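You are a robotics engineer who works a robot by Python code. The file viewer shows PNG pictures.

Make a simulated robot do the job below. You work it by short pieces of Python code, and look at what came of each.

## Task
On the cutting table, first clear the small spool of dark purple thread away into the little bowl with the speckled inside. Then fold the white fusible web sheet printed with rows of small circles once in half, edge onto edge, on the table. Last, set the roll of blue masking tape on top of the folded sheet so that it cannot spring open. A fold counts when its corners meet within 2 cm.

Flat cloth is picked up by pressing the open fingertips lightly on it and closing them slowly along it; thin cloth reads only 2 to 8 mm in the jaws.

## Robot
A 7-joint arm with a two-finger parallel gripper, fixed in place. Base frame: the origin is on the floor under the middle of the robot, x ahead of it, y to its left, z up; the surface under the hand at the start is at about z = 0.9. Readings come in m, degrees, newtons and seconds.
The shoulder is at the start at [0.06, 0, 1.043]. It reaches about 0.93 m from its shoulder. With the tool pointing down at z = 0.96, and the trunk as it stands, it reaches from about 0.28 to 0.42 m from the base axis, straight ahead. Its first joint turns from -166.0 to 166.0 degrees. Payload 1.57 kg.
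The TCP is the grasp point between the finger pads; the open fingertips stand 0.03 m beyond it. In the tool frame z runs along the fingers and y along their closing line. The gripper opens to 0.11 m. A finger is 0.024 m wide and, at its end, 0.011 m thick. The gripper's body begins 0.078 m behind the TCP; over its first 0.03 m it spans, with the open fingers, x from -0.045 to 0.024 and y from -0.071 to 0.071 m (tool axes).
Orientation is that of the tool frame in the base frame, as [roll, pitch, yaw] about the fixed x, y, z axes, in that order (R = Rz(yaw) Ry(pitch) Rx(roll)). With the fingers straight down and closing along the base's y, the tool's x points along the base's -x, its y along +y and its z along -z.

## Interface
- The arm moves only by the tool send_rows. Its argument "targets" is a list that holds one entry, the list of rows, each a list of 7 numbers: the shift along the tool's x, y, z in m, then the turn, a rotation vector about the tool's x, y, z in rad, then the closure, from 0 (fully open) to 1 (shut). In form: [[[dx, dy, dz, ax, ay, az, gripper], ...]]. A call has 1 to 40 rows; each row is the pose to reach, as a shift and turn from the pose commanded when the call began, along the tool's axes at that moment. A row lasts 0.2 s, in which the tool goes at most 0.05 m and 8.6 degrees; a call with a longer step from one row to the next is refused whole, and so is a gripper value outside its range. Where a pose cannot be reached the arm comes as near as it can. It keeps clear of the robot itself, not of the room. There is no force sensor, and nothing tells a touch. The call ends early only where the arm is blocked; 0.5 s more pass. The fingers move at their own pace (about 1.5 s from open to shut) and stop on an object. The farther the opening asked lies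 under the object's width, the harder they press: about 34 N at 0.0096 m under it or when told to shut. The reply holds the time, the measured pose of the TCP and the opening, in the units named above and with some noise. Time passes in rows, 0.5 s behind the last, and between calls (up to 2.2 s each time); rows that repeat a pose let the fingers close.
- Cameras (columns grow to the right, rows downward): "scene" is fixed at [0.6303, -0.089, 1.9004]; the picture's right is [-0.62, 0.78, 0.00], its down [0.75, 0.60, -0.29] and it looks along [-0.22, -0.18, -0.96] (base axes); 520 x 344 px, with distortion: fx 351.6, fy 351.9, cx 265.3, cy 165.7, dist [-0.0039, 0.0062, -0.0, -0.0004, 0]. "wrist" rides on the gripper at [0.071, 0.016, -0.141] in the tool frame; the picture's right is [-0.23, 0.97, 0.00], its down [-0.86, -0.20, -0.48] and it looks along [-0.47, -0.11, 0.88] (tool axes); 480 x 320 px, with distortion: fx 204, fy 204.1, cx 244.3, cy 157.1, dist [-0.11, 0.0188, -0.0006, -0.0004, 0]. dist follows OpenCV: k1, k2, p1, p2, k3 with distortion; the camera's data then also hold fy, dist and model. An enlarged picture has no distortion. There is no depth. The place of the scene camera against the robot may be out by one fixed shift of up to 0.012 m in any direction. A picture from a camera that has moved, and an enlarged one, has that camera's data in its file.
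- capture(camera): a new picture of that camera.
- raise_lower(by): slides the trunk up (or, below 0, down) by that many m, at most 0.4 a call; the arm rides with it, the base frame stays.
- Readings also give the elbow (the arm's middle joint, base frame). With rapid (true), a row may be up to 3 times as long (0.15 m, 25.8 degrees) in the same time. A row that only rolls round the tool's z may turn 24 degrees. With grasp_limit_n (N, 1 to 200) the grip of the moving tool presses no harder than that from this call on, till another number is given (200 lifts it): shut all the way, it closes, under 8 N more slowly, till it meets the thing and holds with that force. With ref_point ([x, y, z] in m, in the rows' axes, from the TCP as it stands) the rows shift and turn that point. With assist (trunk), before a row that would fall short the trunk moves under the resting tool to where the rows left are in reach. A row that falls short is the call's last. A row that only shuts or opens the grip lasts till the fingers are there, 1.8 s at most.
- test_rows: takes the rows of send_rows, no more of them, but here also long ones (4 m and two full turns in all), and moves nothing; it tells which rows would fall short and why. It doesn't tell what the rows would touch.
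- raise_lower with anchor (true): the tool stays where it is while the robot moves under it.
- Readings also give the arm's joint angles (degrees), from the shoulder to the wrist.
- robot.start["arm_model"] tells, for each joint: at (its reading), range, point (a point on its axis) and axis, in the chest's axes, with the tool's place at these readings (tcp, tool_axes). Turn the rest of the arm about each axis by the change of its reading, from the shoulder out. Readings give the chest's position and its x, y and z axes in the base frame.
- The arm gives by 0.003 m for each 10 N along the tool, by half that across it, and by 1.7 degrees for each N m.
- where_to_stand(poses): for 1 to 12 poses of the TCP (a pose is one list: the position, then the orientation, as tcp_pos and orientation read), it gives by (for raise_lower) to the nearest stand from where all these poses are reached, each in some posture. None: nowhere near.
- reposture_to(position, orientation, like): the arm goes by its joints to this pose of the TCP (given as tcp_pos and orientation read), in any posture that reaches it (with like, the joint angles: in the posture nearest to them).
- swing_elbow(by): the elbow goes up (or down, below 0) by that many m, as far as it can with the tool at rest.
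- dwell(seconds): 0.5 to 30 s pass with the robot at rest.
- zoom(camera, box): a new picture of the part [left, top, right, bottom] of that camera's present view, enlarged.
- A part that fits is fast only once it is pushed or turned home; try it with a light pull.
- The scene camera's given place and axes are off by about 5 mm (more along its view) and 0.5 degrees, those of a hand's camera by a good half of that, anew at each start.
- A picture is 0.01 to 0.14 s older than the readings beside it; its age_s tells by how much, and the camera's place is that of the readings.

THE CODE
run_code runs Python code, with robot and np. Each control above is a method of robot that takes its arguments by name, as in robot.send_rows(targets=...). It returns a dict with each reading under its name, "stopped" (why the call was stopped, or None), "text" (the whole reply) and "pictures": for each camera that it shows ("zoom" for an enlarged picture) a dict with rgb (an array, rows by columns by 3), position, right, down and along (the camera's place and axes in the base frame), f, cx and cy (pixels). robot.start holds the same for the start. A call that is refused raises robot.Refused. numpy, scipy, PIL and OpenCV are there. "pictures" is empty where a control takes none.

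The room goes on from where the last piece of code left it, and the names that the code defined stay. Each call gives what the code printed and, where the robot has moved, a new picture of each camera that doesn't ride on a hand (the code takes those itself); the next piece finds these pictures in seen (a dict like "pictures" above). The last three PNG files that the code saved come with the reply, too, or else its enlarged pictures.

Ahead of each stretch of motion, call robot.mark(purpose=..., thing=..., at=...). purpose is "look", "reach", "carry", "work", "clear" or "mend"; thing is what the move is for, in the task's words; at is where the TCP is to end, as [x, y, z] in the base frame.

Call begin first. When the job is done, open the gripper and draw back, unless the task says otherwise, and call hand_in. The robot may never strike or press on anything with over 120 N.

Request:
begin()

```text
The code runs in /workdir/runs/start0.
clock: 0.0
tcp_pos: [0.4099, -0.2532, 1.1834]
orientation: [180.0, -0.1, -179.9]
finger_gap: 0.11
joint angles: [35.9, 0.0, 12.0, 71.1, 0.0, 96.9, -35.9]
elbow: [0.1135, -0.0422, 1.3444]
trunk travel left (down, up): [-0.45, 0.14]
chest position: [0.0005, -0.0011, 1.0419]
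chest axes: [[1.0, 0.0, 0.0], [0.0, 1.0, 0.0], [0.0, 0.0, 1.0]]
at 0 s; pictures: scene
```

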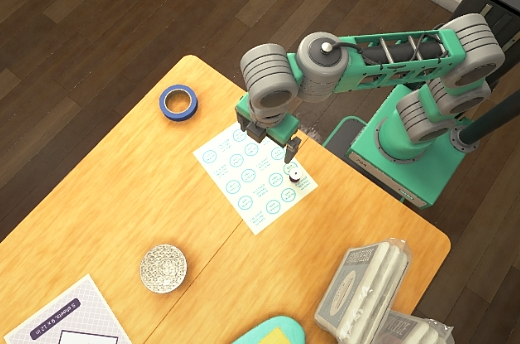

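```python
from PIL import Image
print({k:(v if k!='pictures' else None) for k,v in robot.start.items()})
p=robot.start['pictures']['scene']
print({k:v for k,v in p.items() if k!='rgb'})
r=robot.capture(camera='wrist')
w=r['pictures']['wrist']
print({k:v for k,v in w.items() if k!='rgb'})
Image.fromarray(w['rgb']).resize((1440,960),Image.LANCZOS).save('w0.png')
z=robot.zoom(camera='scene',box=[180,110,340,245])
zz=z['pictures']['zoom']
print({k:v for k,v in zz.items() if k!='rgb'}, zz['rgb'].shape)
Image.fromarray(zz['rgb']).save('z0.png')
Image.fromarray(p['rgb']).resize((1560,1032),Image.LANCZOS).save('s0.png')
```

```text
{'stopped': None, 'text': 'clock: 0.0\ntcp_pos: [0.4099, -0.2532, 1.1834]\norientation: [180.0, -0.1, -179.9]\nfinger_gap: 0.11\njoint angles: [35.9, 0.0, 12.0, 71.1, 0.0, 96.9, -35.9]\nelbow: [0.1135, -0.0422, 1.3444]\ntrunk travel left (down, up): [-0.45, 0.14]\nchest position: [0.0005, -0.0011, 1.0419]\nchest axes: [[1.0, 0.0, 0.0], [0.0, 1.0, 0.0], [0.0, 0.0, 1.0]]', 'clock': 0.0, 'tcp_pos': [0.4099, -0.2532, 1.1834], 'orientation': [180.0, -0.1, -179.9], 'finger_gap': 0.11, 'joint angles': [35.9, 0.0, 12.0, 71.1, 0.0, 96.9, -35.9], 'elbow': [0.1135, -0.0422, 1.3444], 'trunk travel left (down, up)': [-0.45, 0.14], 'chest position': [0.0005, -0.0011, 1.0419], 'chest axes': [[1.0, 0.0, 0.0], [0.0, 1.0, 0.0], [0.0, 0.0, 1.0]], 'pictures': None, 'arm_model': {'at': [35.94, 0.04, 12.01, 71.06, -0.04, 96.89, -35.91], 'range': [[-164.0, 164.0], [-84.0, 118.0], [-26.0, 95.0], [2.0, 147.0], [-84.0, 84.0], [-115.0, 115.0], [-172.0, 172.0]], 'point': [[0.06, 0.0, -0.164], [0.06, 0.0, 0.0001], [0.0601, -0.0001, 0.1565], [0.1159, -0.0405, 0.3017], [0.3477, -0.2086, 0.3737], [0.4098, -0.2536, 0.3829], [0.4098, -0.2536, 0.3129]], 'axis': [[0.0, 0.0, -1.0], [0.587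, 0.8096, 0.0], [0.587, 0.8096, 0.0], [0.587, 0.8096, 0.0], [0.0972, -0.0704, -0.9928], [0.5865, 0.81, -0.0001], [-0.0001, -0.0001, -1.0]], 'slides': [False, False, False, False, False, False, False], 'tcp': [0.4098, -0.2536, 0.1399], 'tool_axes': [[-1.0, 0.0, 0.0001], [0.0, 1.0, -0.0001], [-0.0001, -0.0001, -1.0]]}}
{'position': array([ 0.6303, -0.089 ,  1.9004]), 'right': array([-0.6211,  0.7838,  0.    ]), 'down': array([ 0.7511,  0.5952, -0.2855]), 'along': array([-0.2238, -0.1773, -0.9584]), 'f': 351.6, 'cx': 265.3, 'cy': 165.7, 'fy': 351.9, 'dist': array([-0.0039,  0.0062, -0.    , -0.0004,  0.    ]), 'model': 'radial', 'age_s': 0.036}
{'position': array([ 0.3406, -0.2357,  1.325 ]), 'right': array([0.2279, 0.9736, 0.0011]), 'down': array([ 0.8546, -0.2007,  0.4789]), 'along': array([ 0.4664, -0.1082, -0.8779]), 'f': 204.0, 'cx': 244.3, 'cy': 157.1, 'fy': 204.1, 'dist': array([-0.11  ,  0.0188, -0.0006, -0.0004,  0.    ]), 'model': 'radial', 'age_s': 0.024}
{'position': array([ 0.6303, -0.089 ,  1.9004]), 'right': array([-0.6211,  0.7838,  0.    ]), 'down': array([ 0.7511,  0.5952, -0.2855]), 'along': array([-0.2238, -0.1773, -0.9584]), 'f': 903.6, 'cx': 273.4, 'cy': 142.9, 'age_s': 0.036} (347, 520, 3)
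at 0 s; pictures: w0.png, z0.png, s0.png
```

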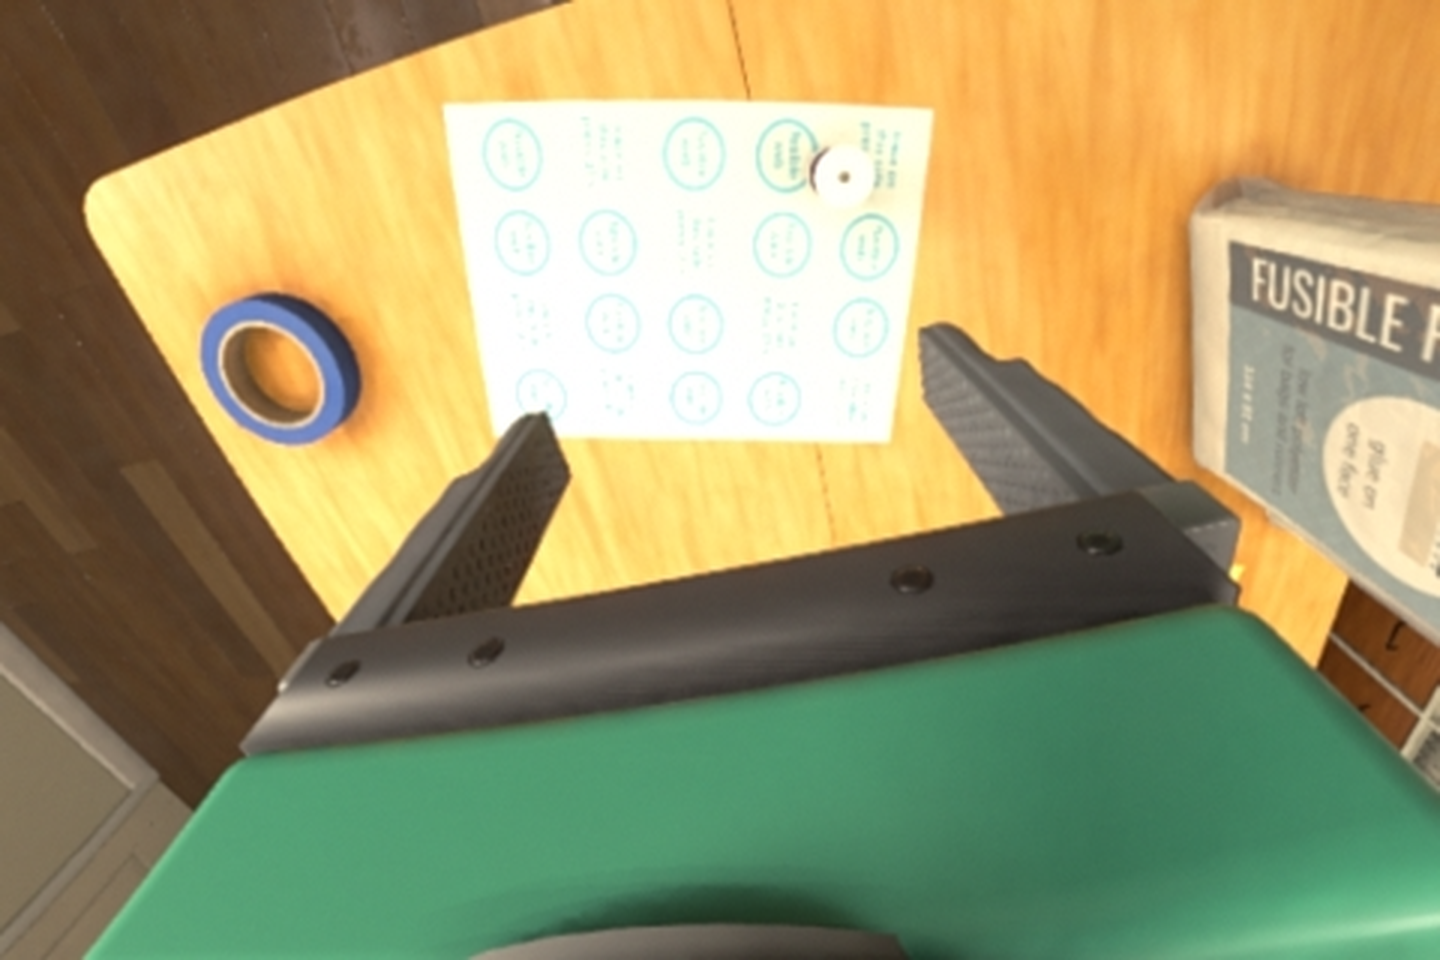

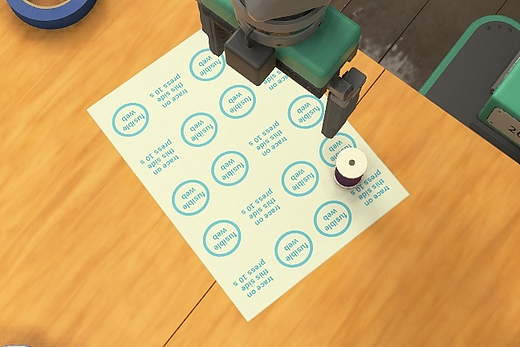

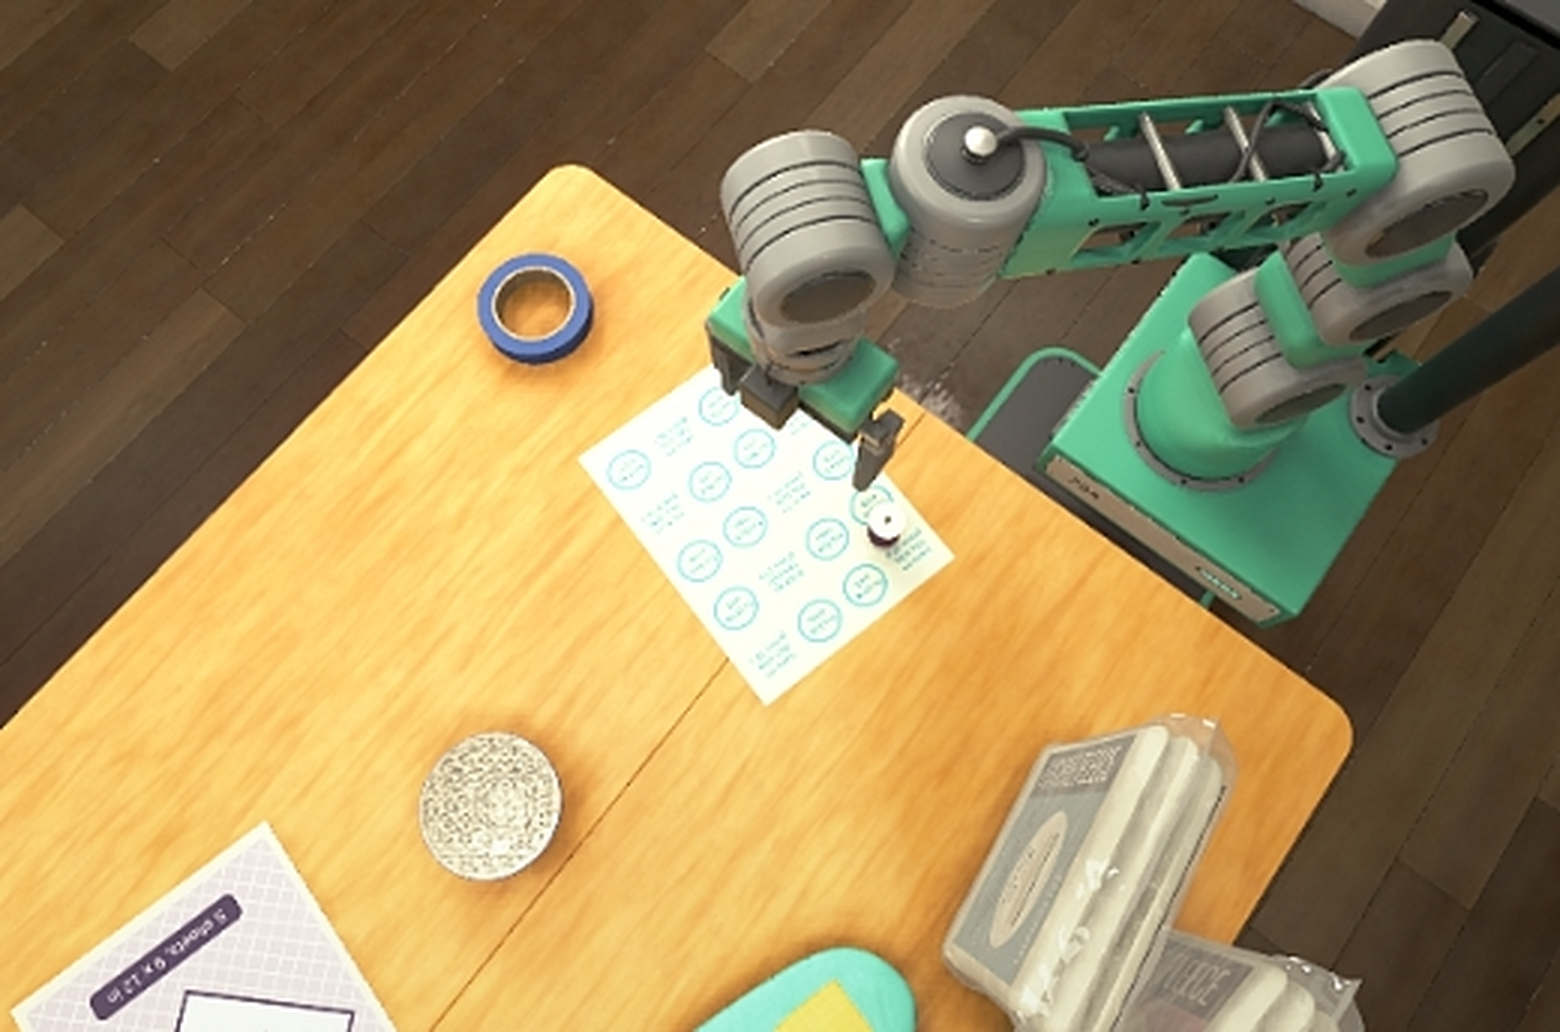

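```python
import cv2
from scipy.spatial.transform import Rotation as Rot
def ray(c,u,v):
    if 'dist' in c and c.get('dist') is not None:
        K=np.array([[c['f'],0,c['cx']],[0,c.get('fy',c['f']),c['cy']],[0,0,1.]])
        x,y=cv2.undistortPointsIter(np.array([[[u,v]]],float),K,np.array(c['dist'],float),None,None,(3,100,1e-10))[0,0]
    else:
        x,y=(u-c['cx'])/c['f'],(v-c['cy'])/c['f']
    d=x*np.array(c['right'])+y*np.array(c['down'])+np.array(c['along'])
    return np.array(c['position']),d/np.linalg.norm(d)
def onz(c,u,v,z):
    o,d=ray(c,u,v); return o+d*(z-o[2])/d[2]
def proj(c,P):
    q=np.array(P)-np.array(c['position'])
    X=np.array([q@c['right'],q@c['down'],q@c['along']])
    K=np.array([[c['f'],0,c['cx']],[0,c.get('fy',c['f']),c['cy']],[0,0,1.]])
    return cv2.projectPoints(X[None],np.zeros(3),np.zeros(3),K,np.array(c.get('dist',np.zeros(5)),float))[0][0,0]
def tri(rays):
    A=np.zeros((3,3));b=np.zeros(3)
    for o,d in rays:
        M=np.eye(3)-np.outer(d,d);A+=M;b+=M@o
    P=np.linalg.solve(A,b)
    return P,[np.linalg.norm(np.cross(P-o,d)) for o,d in rays]
def zoom(cam,box,name,s=2):
    c=robot.zoom(camera=cam,box=box)['pictures']['zoom']
    im=Image.fromarray(c['rgb']); im.resize((im.width*s,im.height*s),Image.LANCZOS).save(name)
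    return c
np.set_printoptions(precision=4,suppress=True)
W0=w;S0=p;Z0=zz
zs=zoom('scene',[265,150,325,195],'a.png')
zw=zoom('wrist',[245,25,325,85],'b.png')
zw2=zoom('wrist',[130,15,340,165],'c.png')
```

```text
at 0 s; pictures: a.png, b.png, c.png
```

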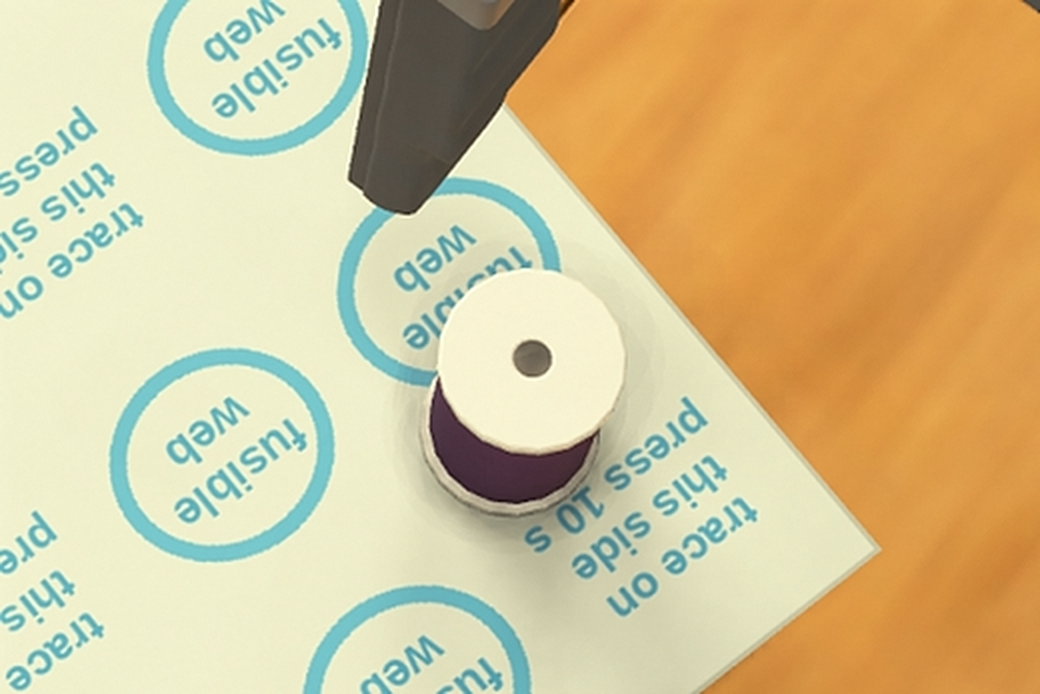

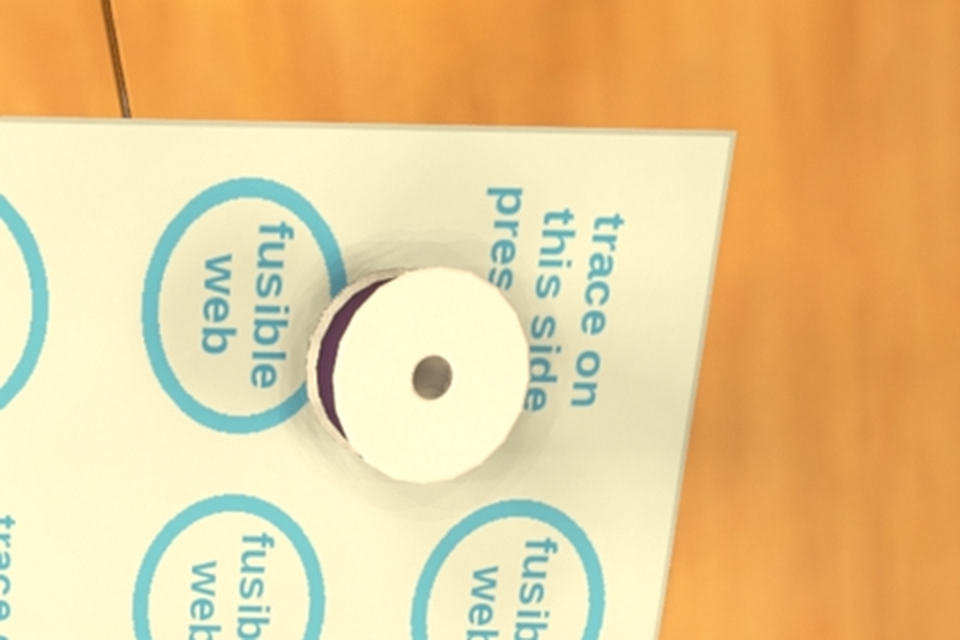

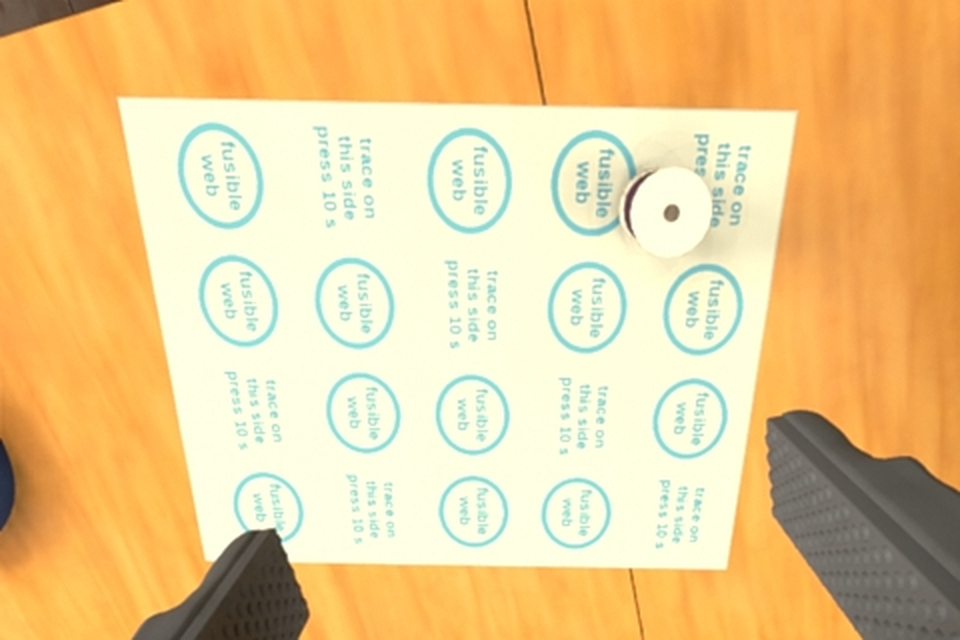

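```python
def h(u,v,s=2): return ((u+.5)/s-.5,(v+.5)/s-.5)
print('spool top',tri([ray(zs,*h(532,358)),ray(zw,*h(432,377))]))
print('corner near-left',tri([ray(zs,*h(880,549)),ray(zw,*h(737,130))]))
print('corner far-left',tri([ray(Z0,248,322),ray(zw2,*h(727,570))]))
print('corner far-right',tri([ray(Z0,86,109),ray(zw2,*h(206,561))]))
for z in (0.9,):
    C=[onz(zw2,*h(*q),z) for q in [(797,111),(727,570),(206,561),(118,97)]]
    print(np.array(C),[np.linalg.norm(C[i]-C[(i+1)%4]) for i in range(4)])
    print([onz(Z0,*q,z) for q in [(410,194),(248,322),(86,109)]])
print('spool dia',np.linalg.norm(onz(zw,*h(333,377),0.945)-onz(zw,*h(530,377),0.945)))
zb=zoom('scene',[125,235,205,300],'a.png')
zt=zoom('scene',[145,75,215,130],'b.png')
zwt=zoom('wrist',[50,85,140,160],'c.png')
```

```text
spool top (array([ 0.3715, -0.1809,  0.9541]), [np.float64(0.003724268205438312), np.float64(0.003724268205438333)])
corner near-left (array([ 0.3476, -0.1126,  0.9079]), [np.float64(0.00349424864657463), np.float64(0.0034942486465746195)])
corner far-left (array([ 0.5722, -0.1665,  0.8967]), [np.float64(0.0032209976048669115), np.float64(0.0032209976048670655)])
corner far-right (array([ 0.4991, -0.4744,  0.8826]), [np.float64(0.003495887269973623), np.float64(0.0034958872699737058)])
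[[ 0.3453 -0.1083  0.9   ]
 [ 0.5691 -0.1641  0.9   ]
 [ 0.4934 -0.4613  0.9   ]
 [ 0.2703 -0.405   0.9   ]] [np.float64(0.23072937907577884), np.float64(0.30676473044995334), np.float64(0.23003885818566286), np.float64(0.30600990049174936)]
[array([ 0.3478, -0.1148,  0.9   ]), array([ 0.5737, -0.1692,  0.9   ]), array([ 0.5003, -0.4713,  0.9   ])]
spool dia 0.03494560439625151
at 0 s; pictures: a.png, b.png, c.png
```

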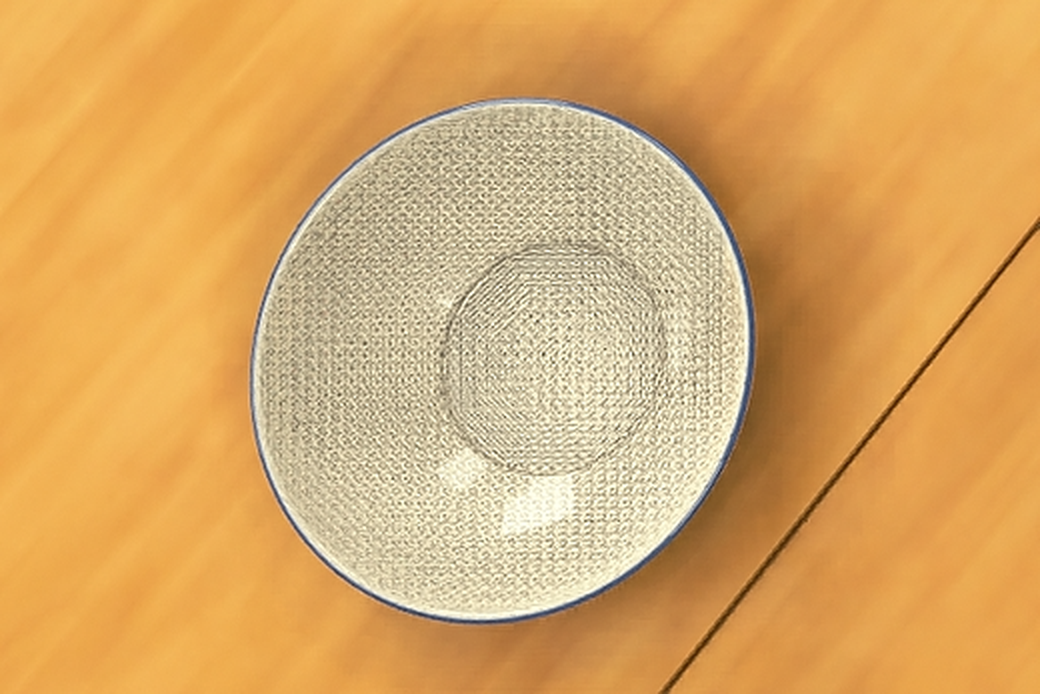

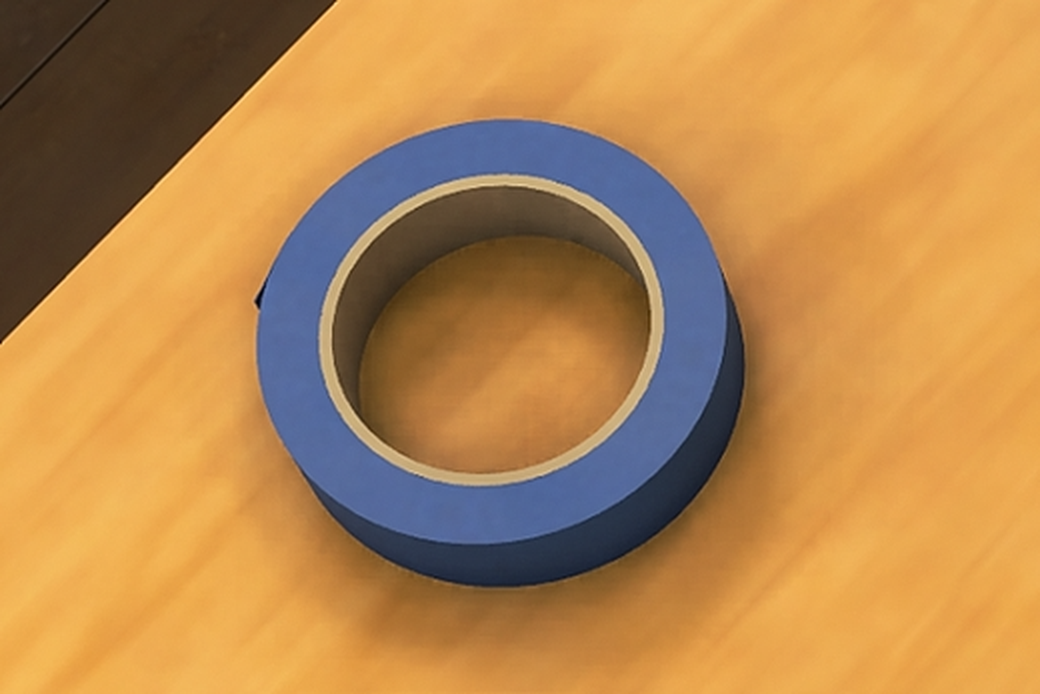

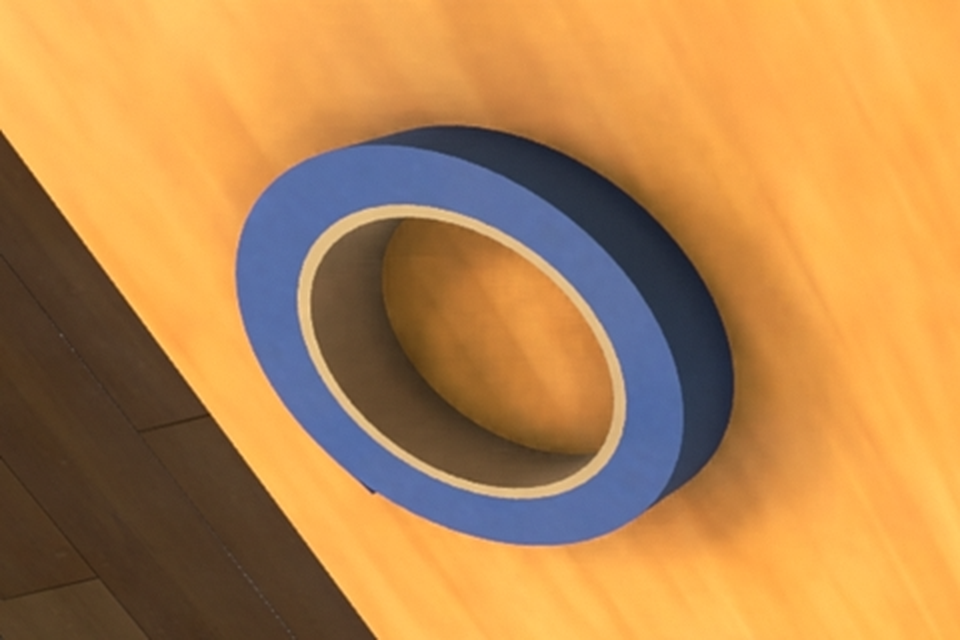

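```python
def circ(P):
    P=np.array(P)[:,:2];A=np.c_[2*P,np.ones(len(P))];s=np.linalg.lstsq(A,(P**2).sum(1),rcond=None)[0]
    r=np.sqrt(s[2]+s[0]**2+s[1]**2);return s[:2],r,np.std(np.linalg.norm(P-s[:2],axis=1))
rim=[(251,380),(520,98),(755,345),(480,624),(320,200),(680,160),(680,535),(320,555)]
bot=[(441,365),(560,240),(666,350),(545,476)]
for z in (0.93,0.94,0.95,0.96,0.97): print('rim',z,circ([onz(zb,*h(*q),z) for q in rim]))
for z in (0.905,0.91): print('bot',z,circ([onz(zb,*h(*q),z) for q in bot]))
tt=[(256,345),(510,119),(727,315),(475,544)]
ti=[(332,340),(503,185),(651,320),(482,474)]
tb=[(745,365),(500,587),(660,528),(360,545)]
for z in (0.92,0.925,0.93,0.935,0.94): print('tape',z,circ([onz(zt,*h(*q),z) for q in tt]),circ([onz(zt,*h(*q),z) for q in ti]))
print('tape bottom',circ([onz(zt,*h(*q),0.902) for q in tb]))
wt=[(236,275),(385,144),(683,410),(545,546),(560,222),(340,465)]
wb=[(450,125),(734,375),(620,198),(700,462)]
for z in (0.92,0.925,0.93,0.935): print('wtape',z,circ([onz(zwt,*h(*q),z) for q in wt]))
print('wtape bottom',circ([onz(zwt,*h(*q),0.902) for q in wb]))
sb=[(424,440),(510,517),(590,475),(450,495)]
print('spool bottom',circ([onz(zs,*h(*q),0.903) for q in sb]))
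for z in (0.94,0.945,0.95,0.955): print(z,onz(zs,*h(532,358),z),onz(zw,*h(432,377),z))
print('wspool bottom',circ([onz(zw,*h(*q),0.905) for q in [(307,365),(330,303),(395,268),(330,432),(358,457)]]))
```

```text
rim 0.93 (array([ 0.7936, -0.3037]), np.float64(0.062467179544490894), np.float64(0.00023279011796183713))
rim 0.94 (array([ 0.7919, -0.3015]), np.float64(0.06182345345684975), np.float64(0.00023039120907929355))
rim 0.95 (array([ 0.7902, -0.2993]), np.float64(0.061179727369214815), np.float64(0.00022799230019675753))
rim 0.96 (array([ 0.7885, -0.297 ]), np.float64(0.060536001281568066), np.float64(0.0002255933913142089))
rim 0.97 (array([ 0.7868, -0.2948]), np.float64(0.059892275193928125), np.float64(0.00022319448243168948))
bot 0.905 (array([ 0.79  , -0.2993]), np.float64(0.02872083546552109), np.float64(0.000140932723929951))
bot 0.91 (array([ 0.7892, -0.2982]), np.float64(0.028576567656276874), np.float64(0.0001402248038780907))
tape 0.92 (array([ 0.406 , -0.6106]), np.float64(0.05729606987000839), np.float64(4.579542691002024e-05)) (array([ 0.4059, -0.6107]), np.float64(0.038888131440694806), np.float64(4.903801381911587e-05))
tape 0.925 (array([ 0.4071, -0.6079]), np.float64(0.057003862251332846), np.float64(4.556187210122926e-05)) (array([ 0.4071, -0.608 ]), np.float64(0.038689803556968175), np.float64(4.878792194937259e-05))
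tape 0.93 (array([ 0.4083, -0.6053]), np.float64(0.05671165463265352), np.float64(4.532831729242874e-05)) (array([ 0.4082, -0.6053]), np.float64(0.038491475673239975), np.float64(4.85378300796224e-05))
tape 0.935 (array([ 0.4094, -0.6026]), np.float64(0.05641944701398315), np.float64(4.509476248358687e-05)) (array([ 0.4094, -0.6027]), np.float64(0.03829314778951744), np.float64(4.8287738209893144e-05))
tape 0.94 (array([ 0.4105, -0.5999]), np.float64(0.05612723939530507), np.float64(4.486120767482183e-05)) (array([ 0.4105, -0.6   ]), np.float64(0.03809481990579044), np.float64(4.803764634012602e-05))
tape bottom (array([ 0.4076, -0.6082]), np.float64(0.057721994856273516), np.float64(7.912574123211316e-05))
wtape 0.92 (array([ 0.4005, -0.6006]), np.float64(0.05632102100266188), np.float64(0.0008822037473070175))
wtape 0.925 (array([ 0.3998, -0.5961]), np.float64(0.05562569975571577), np.float64(0.0008713123430192651))
wtape 0.93 (array([ 0.399 , -0.5916]), np.float64(0.054930378508768016), np.float64(0.0008604209387315524))
wtape 0.935 (array([ 0.3983, -0.587 ]), np.float64(0.05423505726182777), np.float64(0.0008495295344438091))
wtape bottom (array([ 0.3992, -0.595 ]), np.float64(0.05550734800534003), np.float64(0.0010493604185979656))
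spool bottom (array([ 0.374 , -0.1832]), np.float64(0.01684194797098425), np.float64(0.00020471230087723699))
0.94 [ 0.3699 -0.1852  0.94  ] [ 0.3704 -0.1756  0.94  ]
0.945 [ 0.3713 -0.1847  0.945 ] [ 0.37   -0.1764  0.945 ]
0.95 [ 0.3727 -0.1842  0.95  ] [ 0.3696 -0.1772  0.95  ]
0.955 [ 0.374  -0.1837  0.955 ] [ 0.3692 -0.178   0.955 ]
wspool bottom (array([ 0.3695, -0.1771]), np.float64(0.016964996217863845), np.float64(0.00023443480334958016))
at 0 s; pictures: none, as the robot has not moved
```

```python
AM=robot.start['arm_model']
def fk(q,chest=np.array([0.0005,-0.0011,1.0419]),allp=False):
    R=np.eye(3);t=np.zeros(3);pts=[]
    for i in range(7):
        a=np.array(AM['axis'][i]);p=np.array(AM['point'][i])
        pts.append(R@p+t+chest)
        Ri=Rot.from_rotvec(a/np.linalg.norm(a)*np.radians(q[i]-AM['at'][i])).as_matrix()
        t=R@(p-Ri@p)+t;R=R@Ri
    P=R@np.array(AM['tcp'])+t+chest; Rt=R@np.array(AM['tool_axes']).T
    return (P,Rt,pts) if allp else (P,Rt)
def ori(R): return Rot.from_matrix(R).as_euler('xyz',degrees=True).tolist()
def Rdown(yaw=0,tilt=0,tdir=0):
    # yaw about base z from default; tilt: fingers point toward azimuth tdir
    R=Rot.from_euler('z',yaw,degrees=True).as_matrix()@np.diag([-1.,1,-1])
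    d=np.array([np.cos(np.radians(tdir)),np.sin(np.radians(tdir)),0])
    ax=np.cross([0,0,-1],d)
    return Rot.from_rotvec(ax*np.radians(tilt)).as_matrix()@R
def ws(*poses):
    r=robot.where_to_stand(poses=[list(map(float,P))+ori(R) for P,R in poses]);return r['text']
print(fk(AM['at']))
print('spool',ws(([0.37,-0.178,0.945],Rdown())))
for t in (0,10,20,30): print('bowl',t,ws(([0.786,-0.293,0.95],Rdown(-20,t,-20))))
print('tape',ws(([0.40,-0.55,0.935],Rdown())))
print('edge',ws(([0.45,-0.15,0.93],Rdown(-14))), ws(([0.385,-0.42,0.93],Rdown(-14))))
```

```text
(array([ 0.4103, -0.2547,  1.1818]), array([[-1.    ,  0.    , -0.0001],
       [ 0.    ,  1.    , -0.0001],
       [ 0.0001, -0.0001, -1.    ]]))
spool by: 0.0
bowl 0 by: None
bowl 10 by: None
bowl 20 by: None
bowl 30 by: None
tape by: 0.1
edge by: 0.0 by: 0.0
at 0 s; pictures: scene
```

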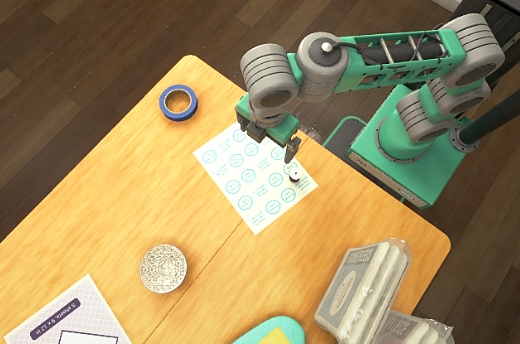

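```python
from scipy.optimize import least_squares
RNG=np.array(AM['range'])
def ik(P,R,dz=0,q0=None,reg=1e-4):
    q0=np.array(AM['at'] if q0 is None else q0,float)
    ch=np.array([0.0005,-0.0011,1.0419+dz])
    def f(q):
        p,r=fk(q,ch)
        return np.r_[p-P,0.2*Rot.from_matrix(r@R.T).as_rotvec(),reg*np.radians(q-q0)]
    s=least_squares(f,np.clip(q0,RNG[:,0]+.01,RNG[:,1]-.01),bounds=(RNG[:,0],RNG[:,1]))
    return s.x,np.linalg.norm(s.fun[:6])
for t in (25,30,35,40,45,50,60):
    print('bowl',t,ws(([0.786,-0.293,0.95],Rdown(-22,t,-22))),[ (dz,round(ik(np.array([0.786,-0.293,0.95]),Rdown(-22,t,-22),dz)[1],4)) for dz in (-0.1,-0.05,0,0.05,0.1,0.14)])
print(ik(np.array([0.786,-0.293,0.95]),Rdown(-22,45,-22),0))
for t in (0,20,30,40,45):
    print('spool',t,ws(([0.37,-0.178,0.935],Rdown(-30,t,-30))),[ (dz,round(ik(np.array([0.37,-0.178,0.935]),Rdown(-30,t,-30),dz)[1],4)) for dz in (-0.1,-0.05,0,0.05,0.1,0.14)])
print(ik(np.array([0.37,-0.178,0.935]),Rdown(-30,40,-30),0))
```

```text
bowl 25 by: None [(-0.1, np.float64(0.0176)), (-0.05, np.float64(0.0085)), (0, np.float64(0.0014)), (0.05, np.float64(0.0)), (0.1, np.float64(0.0)), (0.14, np.float64(0.0))]
bowl 30 by: None [(-0.1, np.float64(0.0042)), (-0.05, np.float64(0.0)), (0, np.float64(0.0)), (0.05, np.float64(0.0)), (0.1, np.float64(0.0)), (0.14, np.float64(0.0))]
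bowl 35 by: 0.1 [(-0.1, np.float64(0.0)), (-0.05, np.float64(0.0)), (0, np.float64(0.0)), (0.05, np.float64(0.0)), (0.1, np.float64(0.0)), (0.14, np.float64(0.0))]
bowl 40 by: 0.1 [(-0.1, np.float64(0.0)), (-0.05, np.float64(0.0)), (0, np.float64(0.0)), (0.05, np.float64(0.0)), (0.1, np.float64(0.0)), (0.14, np.float64(0.0))]
bowl 45 by: 0.0 [(-0.1, np.float64(0.0)), (-0.05, np.float64(0.0)), (0, np.float64(0.0)), (0.05, np.float64(0.0)), (0.1, np.float64(0.0)), (0.14, np.float64(0.0))]
bowl 50 by: 0.0 [(-0.1, np.float64(0.0)), (-0.05, np.float64(0.0)), (0, np.float64(0.0)), (0.05, np.float64(0.0)), (0.1, np.float64(0.0)), (0.14, np.float64(0.0))]
bowl 60 by: 0.0 [(-0.1, np.float64(0.0)), (-0.05, np.float64(0.0)), (0, np.float64(0.0)), (0.05, np.float64(0.0)), (0.1, np.float64(0.0)), (0.14, np.float64(0.0))]
(array([21.878 , 38.0163, 21.1792, 50.7839,  0.0861, 25.0194,  0.0443]), np.float64(8.689168797078217e-08))
spool 0 by: 0.0 [(-0.1, np.float64(0.0)), (-0.05, np.float64(0.0)), (0, np.float64(0.0)), (0.05, np.float64(0.0)), (0.1, np.float64(0.0)), (0.14, np.float64(0.0))]
spool 20 by: 0.0 [(-0.1, np.float64(0.0)), (-0.05, np.float64(0.0)), (0, np.float64(0.0)), (0.05, np.float64(0.0)), (0.1, np.float64(0.0)), (0.14, np.float64(0.0))]
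spool 30 by: 0.0 [(-0.1, np.float64(0.0)), (-0.05, np.float64(0.0)), (0, np.float64(0.0)), (0.05, np.float64(0.0)), (0.1, np.float64(0.0)), (0.14, np.float64(0.0))]
spool 40 by: 0.0 [(-0.1, np.float64(0.0)), (-0.05, np.float64(0.0)), (0, np.float64(0.0)), (0.05, np.float64(0.0)), (0.1, np.float64(0.0)), (0.14, np.float64(0.0))]
spool 45 by: None [(-0.1, np.float64(0.0)), (-0.05, np.float64(0.0)), (0, np.float64(0.0)), (0.05, np.float64(0.0)), (0.1, np.float64(0.0)), (0.14, np.float64(0.0))]
(array([ 29.3989, -50.5618,  35.8045, 139.5733,   0.3921,  15.1839,
         0.3525]), np.float64(1.8890633187499781e-07))
at 0 s; pictures: scene
```

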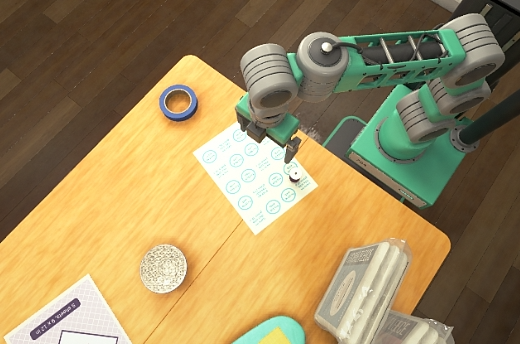

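```python
from scipy.spatial.transform import Slerp
from scipy.interpolate import CubicSpline, PchipInterpolator
def Rof(o): return Rot.from_euler('xyz',o,degrees=True).as_matrix()
rs=[robot.capture(camera='wrist') for _ in range(6)]
print([k for k in rs[0]])
print([ (r.get('tcp_pos'),r.get('orientation')) for r in rs])
class St: pass
st=St(); st.P=np.array([0.4100,-0.2535,1.183]); st.R=Rdown(); st.g=0.0
def gap2g(gap): return float(np.clip(1-gap/0.11,0,1))
def torows(path):
    rows=[]
    for P,R,g in path:
        rows.append([float(x) for x in np.r_[st.R.T@(np.array(P)-st.P),Rot.from_matrix(st.R.T@R).as_rotvec(),g]])
    return rows
def plan(wps,v=0.04,w=7.0,ease=True,nmin=2):
    # smooth path through waypoints (P,R,g); v m/row, w deg/row at the peak
    W=[(st.P,st.R,st.g)]+[(np.array(P,float),R,g) for P,R,g in wps]
    d=[max(np.linalg.norm(W[i+1][0]-W[i][0])/v,np.degrees(Rot.from_matrix(W[i][1].T@W[i+1][1]).magnitude())/w,1e-3) for i in range(len(W)-1)]
    T=np.r_[0,np.cumsum(d)]
    fp=PchipInterpolator(T,np.array([x[0] for x in W])); fr=Slerp(T,Rot.from_matrix([x[1] for x in W]))
    tt=np.linspace(0,T[-1],600);PP=fp(tt);RR=fr(tt)
    ds=np.maximum(np.linalg.norm(np.diff(PP,axis=0),axis=1)/v,np.degrees((RR[:-1].inv()*RR[1:]).magnitude())/w)+1e-9
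    S=np.r_[0,np.cumsum(ds)]
    n=max(nmin,int(np.ceil(S[-1]+(2 if ease else 0))))
    sp=np.ones(n)
    if ease and n>=5: sp[0]=sp[-1]=0.3; sp[1]=sp[-2]=0.7
    elif ease and n>=3: sp[0]=sp[-1]=0.5
    s=np.cumsum(sp)/sp.sum()*S[-1]
    ts=np.clip(np.interp(s,S,tt),0,T[-1])
    return [(fp(t),fr(t).as_matrix(),float(np.interp(t,T,[x[2] for x in W]))) for t in ts]
LOG=[]
def send(path,**kw):
    for i in range(0,len(path),40):
        part=path[i:i+40]
        r=robot.send_rows(targets=[torows(part)],**kw)
        st.P,st.R,st.g=np.array(part[-1][0],float),part[-1][1],part[-1][2]
        e=np.array(r['tcp_pos'])-st.P
        print('t',r['clock'],'tcp',r['tcp_pos'],'err mm',np.round(e*1000,1),'rot err',np.round(np.degrees(Rot.from_matrix(Rof(r['orientation'])@st.R.T).as_rotvec()),1),'gap',r['finger_gap'],'stopped',r['stopped'],'q',r['joint angles'],'trunk',r['trunk travel left (down, up)'])
        LOG.append(r)
        if r['stopped']: print(r['text']); break
    return r
def test(path): print(len(path),robot.test_rows(targets=[torows(path[:40])])['text'])
def wshot(name,s=2):
    c=robot.capture(camera='wrist')['pictures']['wrist']
    Image.fromarray(c['rgb']).resize((480*s,320*s),Image.LANCZOS).save(name);return c
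Rs=Rdown(-28,37,-28)
G=np.array([0.370,-0.178,0.940])
Pg=G-0.012*Rs[:,2]
Ppre=Pg-0.06*Rs[:,2]+np.array([0,0,0.01])
p1=plan([(Ppre,Rs,gap2g(0.075))])
test(p1); test(p1+[(Pg,Rs,gap2g(0.075))])
print(Pg,Ppre)
print(ws((Pg,Rs)),ws(([0.78,-0.29,0.955],Rdown(-22,37,-22)),([0.76,-0.28,1.03],Rdown(-22,37,-22))))
```

```text
['stopped', 'text', 'taken', 'pictures']
[(None, None), (None, None), (None, None), (None, None), (None, None), (None, None)]
9 would fall short: row 4, 5, 6, 7, 8, 9 (row 4: the arm would meet the robot's body; short by 0.014 m and 3.0 degrees; the last pose is in reach with the trunk moved by -0.4 m; with assist the robot looks for a place from which the rows are in reach)
10 would fall short: row 4, 5, 6, 7, 8, 9, 10 (row 4: the arm would meet the robot's body; short by 0.014 m and 3.0 degrees; the last pose is in reach with the trunk moved by 0.05 m; with assist the robot looks for a place from which the rows are in reach)
[ 0.3636 -0.1746  0.9496] [ 0.3317 -0.1577  1.0075]
by: -0.4 by: 0.1
at 0 s; pictures: scene
```

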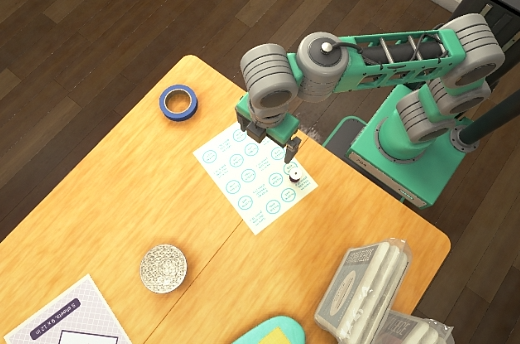

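```python
for t in (15,20,25,30):
    Rs=Rdown(-28,t,-28)
    Pg=G-0.012*Rs[:,2]
    Ppre=Pg+np.array([0,0,0.07])
    p1=plan([(Ppre,Rs,gap2g(0.075))])
    print(t);test(p1+[((Pg+Ppre)/2,Rs,0.3),(Pg,Rs,gap2g(0.075))])
for t in (28,30,32,34):
    R=Rdown(-22,t,-22); Pb=np.array([0.786,-0.293,0.946])-0.012*R[:,2]
    print(t,ws((Pb,R)),ws((Pb,R),(Pb+[-0.02,0.008,0.06],R)))
```

```text
15
9 would fall short: row 5, 6, 7, 8, 9 (row 5: the arm would meet the robot's body; short by 0.037 m and 6.0 degrees; another posture of the arm reaches the last pose; with assist the robot looks for a place from which the rows are in reach)
20
9 would fall short: row 5, 6, 7, 8, 9 (row 5: joint 3, 5 at its end (1 is at the shoulder); short by 0.035 m and 6.0 degrees; another posture of the arm reaches the last pose; with assist the robot looks for a place from which the rows are in reach)
25
10 would fall short: row 5, 6, 7, 8, 9, 10 (row 5: joint 3, 5 at its end (1 is at the shoulder); short by 0.022 m and 4.0 degrees; another posture of the arm reaches the last pose; with assist the robot looks for a place from which the rows are in reach)
30
10 would fall short: row 5, 6, 7, 8, 9, 10 (row 5: joint 3, 5 at its end (1 is at the shoulder); short by 0.031 m and 7.0 degrees; another posture of the arm reaches the last pose; with assist the robot looks for a place from which the rows are in reach)
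28 by: None by: None
30 by: None by: None
32 by: 0.1 by: 0.1
34 by: 0.1 by: 0.1
at 0 s; pictures: scene
```

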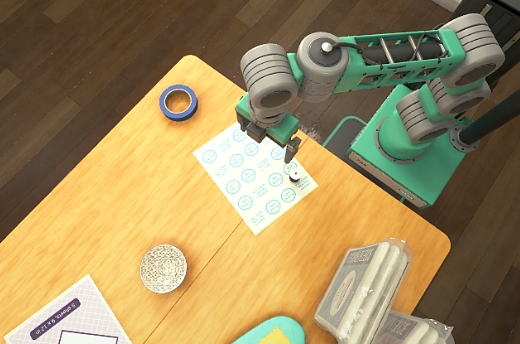

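```python
def tp(wps,**k):
    p=plan(wps,**k); test(p)
for yaw in (0,-28):
  for t in (0,10):
    Rs=Rdown(yaw,t,-28)
    Pg=G-0.012*Rs[:,2]
    print(yaw,t);tp([(Pg+[0,0,0.07],Rs,0.3),(Pg,Rs,0.3)])
print('straight down');tp([(st.P-[0,0,0.24],st.R,0)])
print('out');tp([(st.P+[0.1,-0.05,-0.1],st.R,0),(st.P+[0.15,-0.08,-0.24],st.R,0)])
for t in (0,20,30):
    Rs=Rdown(-28,t,-28);Pg=G-0.012*Rs[:,2]
    for dz in (0,0.1):
        for q3 in (0,30,60,90):
            q,e=ik(Pg,Rs,dz,q0=[30,-20,q3,100,0,50,0],reg=1e-3)
            print(t,dz,np.round(q),round(e,4),np.round(fk(q,np.array([0,0,1.042+dz]),True)[2][3],2))
```

```text
0 0
9 every row is in reach
0 10
9 would fall short: row 5, 6, 7, 8, 9 (row 5: the arm would meet the robot's body; short by 0.012 m and 1.0 degrees; another posture of the arm reaches the last pose; with assist the robot looks for a place from which the rows are in reach)
-28 0
9 every row is in reach
-28 10
9 would fall short: row 5, 6, 7, 8, 9 (row 5: the arm would meet the robot's body; short by 0.012 m and 2.0 degrees; another posture of the arm reaches the last pose; with assist the robot looks for a place from which the rows are in reach)
straight down
9 every row is in reach
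out
10 every row is in reach
0 0 [ 30. -10.  14. 117.  -0.  60.  -2.] 0.0 [ 0.08 -0.01  1.35]
0 0 [ 30. -20.  32. 107.  -0.  62.  -2.] 0.0 [ 0.07 -0.01  1.33]
0 0 [ 30. -30.  48.  97.  -0.  66.  -2.] 0.0 [ 0.06 -0.    1.31]
0 0 [ 30. -40.  64.  87.  -0.  69.  -2.] 0.0 [0.06 0.   1.29]
0 0.1 [ 30.  -3.  21. 119.  -0.  44.  -2.] 0.0 [ 0.12 -0.04  1.44]
0 0.1 [ 30. -14.  39. 108.  -0.  47.  -2.] 0.0 [ 0.11 -0.03  1.42]
0 0.1 [ 30. -25.  56.  98.  -0.  51.  -2.] 0.0 [ 0.1  -0.02  1.4 ]
0 0.1 [ 30. -35.  71.  89.  -0.  55.  -2.] 0.0 [ 0.09 -0.02  1.38]
20 0 [ 31. -27.  15. 133.  -1.  38.  -2.] 0.0 [0.   0.03 1.34]
20 0 [ 31. -38.  33. 124.  -1.  41.  -2.] 0.0 [-0.    0.04  1.32]
20 0 [ 31. -49.  48. 115.  -1.  45.  -2.] 0.0 [-0.01  0.04  1.3 ]
20 0 [ 31. -60.  63. 108.  -1.  49.  -1.] 0.0 [-0.02  0.05  1.28]
20 0.1 [ 31. -18.  25. 134.  -1.  19.  -2.] 0.0 [ 0.06 -0.    1.44]
20 0.1 [ 31. -31.  42. 125.  -1.  24.  -2.] 0.0 [0.05 0.01 1.42]
20 0.1 [ 31. -43.  57. 117.  -1.  28.  -2.] 0.0 [0.03 0.02 1.4 ]
20 0.1 [ 31. -54.  70. 111.  -1.  33.  -2.] 0.0 [0.02 0.02 1.37]
30 0 [ 31. -34.  16. 141.  -2.  27.  -2.] 0.0 [-0.03  0.05  1.33]
30 0 [ 31. -46.  33. 133.  -2.  30.  -2.] 0.0 [-0.03  0.06  1.31]
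30 0 [ 31. -57.  47. 125.  -2.  34.  -2.] 0.0 [-0.04  0.06  1.29]
30 0 [ 31. -68.  60. 119.  -2.  39.  -2.] 0.0 [-0.05  0.07  1.26]
30 0.1 [ 31. -24.  28. 141.  -2.   6.  -3.] 0.0 [0.04 0.01 1.44]
30 0.1 [ 31. -37.  44. 133.  -2.  11.  -3.] 0.0 [0.03 0.02 1.42]
30 0.1 [ 31. -49.  57. 127.  -2.  16.  -2.] 0.0 [0.01 0.03 1.39]
30 0.1 [ 31. -61.  68. 122.  -2.  20.  -2.] 0.0 [-0.01  0.04  1.37]
at 0 s; pictures: scene
```

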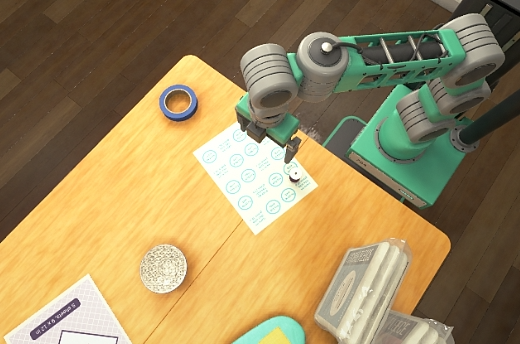

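```python
Rb=Rdown(-22,34,-22)
for td in (20,30,40,50,60):
    Rs=Rdown(td,34,td)
    Pg=G-0.012*Rs[:,2]
    Ppre=Pg-0.06*Rs[:,2]+[0,0,0.01]
    print(td);tp([(Ppre,Rs,0.3),(Pg,Rs,0.3)])
    print(np.round(ik(Pg,Rs,0,reg=1e-3)[0]))
```

```text
20
10 would fall short: row 4, 5, 6, 7, 8, 9, 10 (row 4: the arm would meet the robot's body; short by 0.011 m and 2.0 degrees; another posture of the arm reaches the last pose; with assist the robot looks for a place from which the rows are in reach)
[ 63. -25.  31. 123. -45.  38. -50.]
30
11 would fall short: row 5, 6, 7, 8, 9, 10, 11 (row 5: the arm would meet the robot's body; short by 0.017 m and 4.0 degrees; another posture of the arm reaches the last pose; with assist the robot looks for a place from which the rows are in reach)
[ 64. -20.  31. 118. -49.  42. -57.]
40
12 would fall short: row 7, 8, 9, 10, 11, 12 (row 7: joint 3, 5 at its end (1 is at the shoulder); short by 0.017 m and 4.0 degrees; another posture of the arm reaches the last pose; with assist the robot looks for a place from which the rows are in reach)
[ 64. -14.  31. 112. -53.  47. -62.]
50
13 would fall short: row 8, 9, 10, 11, 12, 13 (row 8: joint 5, 6 at its end (1 is at the shoulder); short by 0.006 m and 2.0 degrees; another posture of the arm reaches the last pose; with assist the robot looks for a place from which the rows are in reach)
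[ 63.  -9.  30. 107. -57.  52. -67.]
60
14 would fall short: row 10, 11, 12, 13, 14 (row 10: joint 5, 6, 7 at its end (1 is at the shoulder); short by 0.024 m and 8.0 degrees; another posture of the arm reaches the last pose; with assist the robot looks for a place from which the rows are in reach)
[ 62.  -3.  29. 102. -60.  57. -71.]
at 0 s; pictures: scene
```

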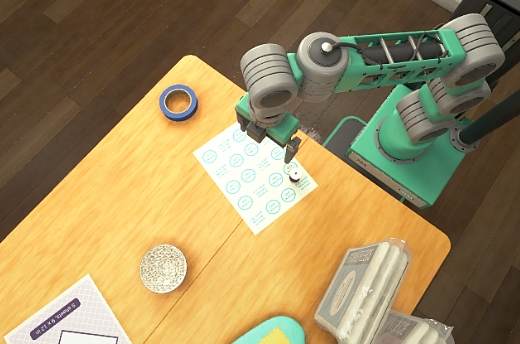

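```python
def jpath(path,dz=0,q0=None,show=True):
    q=np.array(AM['at'] if q0 is None else q0,float);out=[]
    for P,R,g in path:
        q,e=ik(P,R,dz,q0=q,reg=2e-3);out.append(q)
        if show: print(np.round(P,3),np.round(q),round(e,4))
    return out
for td,t in ((30,34),(45,34),(60,34),(45,25),(20,25),(-28,20)):
    Rs=Rdown(td,t,td)
    Pg=G-0.012*Rs[:,2]
    Ppre=Pg-0.05*Rs[:,2]+[0,0,0.01]
    Pm=np.array([0.405,-0.25,1.07]);Rm=Rdown(td*0.4,8,-35)
    print(td,t);pp=plan([(Pm,Rm,0.15),(Ppre,Rs,0.3),(Pg,Rs,0.3)]);test(pp)
    if td==45 and t==34: jpath(pp)
    print(ws((Ppre,Rs),(Pg,Rs)))
```

```text
30 34
12 every row is in reach
by: 0.0
45 34
13 every row is in reach
[ 0.41  -0.253  1.172] [ 36.  -2.  13.  73.  -1.  95. -36.] 0.0
[ 0.41  -0.253  1.145] [ 35.  -3.  11.  81.   6.  88. -46.] 0.0002
[ 0.408 -0.252  1.107] [ 35.  -7.  14.  88.   2.  80. -47.] 0.0
[ 0.406 -0.25   1.075] [ 36. -11.  17.  95.  -0.  72. -52.] 0.0
[ 0.401 -0.248  1.058] [ 41. -12.  18.  98. -13.  68. -50.] 0.0
[ 0.391 -0.243  1.047] [ 48. -13.  17. 101. -27.  65. -48.] 0.0
[ 0.378 -0.236  1.038] [ 54. -13.  17. 104. -39.  62. -48.] 0.0
[ 0.365 -0.227  1.031] [ 60. -13.  18. 106. -49.  60. -49.] 0.0
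[ 0.353 -0.217  1.022] [ 65. -11.  18. 108. -57.  58. -52.] 0.0
[ 0.346 -0.207  1.009] [ 68.  -9.  20. 109. -63.  57. -56.] 0.0
[ 0.351 -0.195  0.983] [ 67.  -9.  23. 111. -61.  54. -61.] 0.0
[ 0.361 -0.186  0.96 ] [ 65.  -9.  25. 112. -56.  51. -65.] 0.0
[ 0.365 -0.183  0.95 ] [ 63.  -9.  26. 112. -54.  49. -66.] 0.0
by: 0.0
60 34
15 every row is in reach
by: 0.0
45 25
12 every row is in reach
by: 0.0
20 25
10 every row is in reach
by: 0.0
-28 20
10 would fall short: row 5, 6, 7, 8, 9, 10 (row 5: joint 3, 5 at its end (1 is at the shoulder); short by 0.016 m and 3.0 degrees; another posture of the arm reaches the last pose; with assist the robot looks for a place from which the rows are in reach)
by: 0.0
at 0 s; pictures: scene
```

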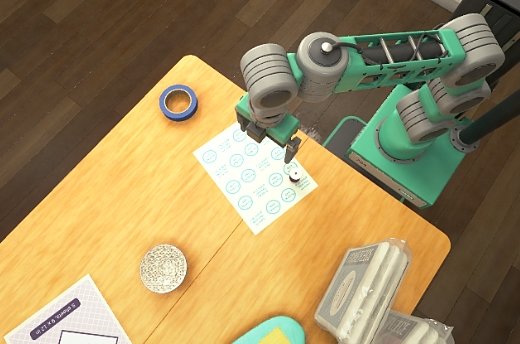

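```python
td,t=35,34
Rs=Rdown(td,t,td)
Pg=G-0.012*Rs[:,2]
Ppre=Pg-0.05*Rs[:,2]+[0,0,0.01]
Pm=np.array([0.40,-0.245,1.07]);Rm=Rdown(td*0.4,8,-35)
pp=plan([(Pm,Rm,0.15),(Ppre,Rs,gap2g(0.07))]);test(pp)
robot.mark(purpose='reach',thing='small spool of dark purple thread',at=Pg.tolist())
r=send(pp)
W1=wshot('w.png',3)
print(W1['position'],proj(W1,[0.3695,-0.1775,0.953]),proj(W1,[0.3695,-0.1775,0.903]))
```

```text
11 every row is in reach
t 3.8 tcp [0.341, -0.1967, 0.9995] err mm [-0.6  1.2 -1.9] rot err [ 0.1 -0.  -0.2] gap 0.0739 stopped None q [71.3, -24.3, 38.0, 101.3, -69.0, 54.7, -44.4] trunk [-0.45, 0.14]
[ 0.2194 -0.2612  1.0779] [243.9329 127.0587] [238.4104  92.3847]
at 4 s; pictures: scene, w.png
```

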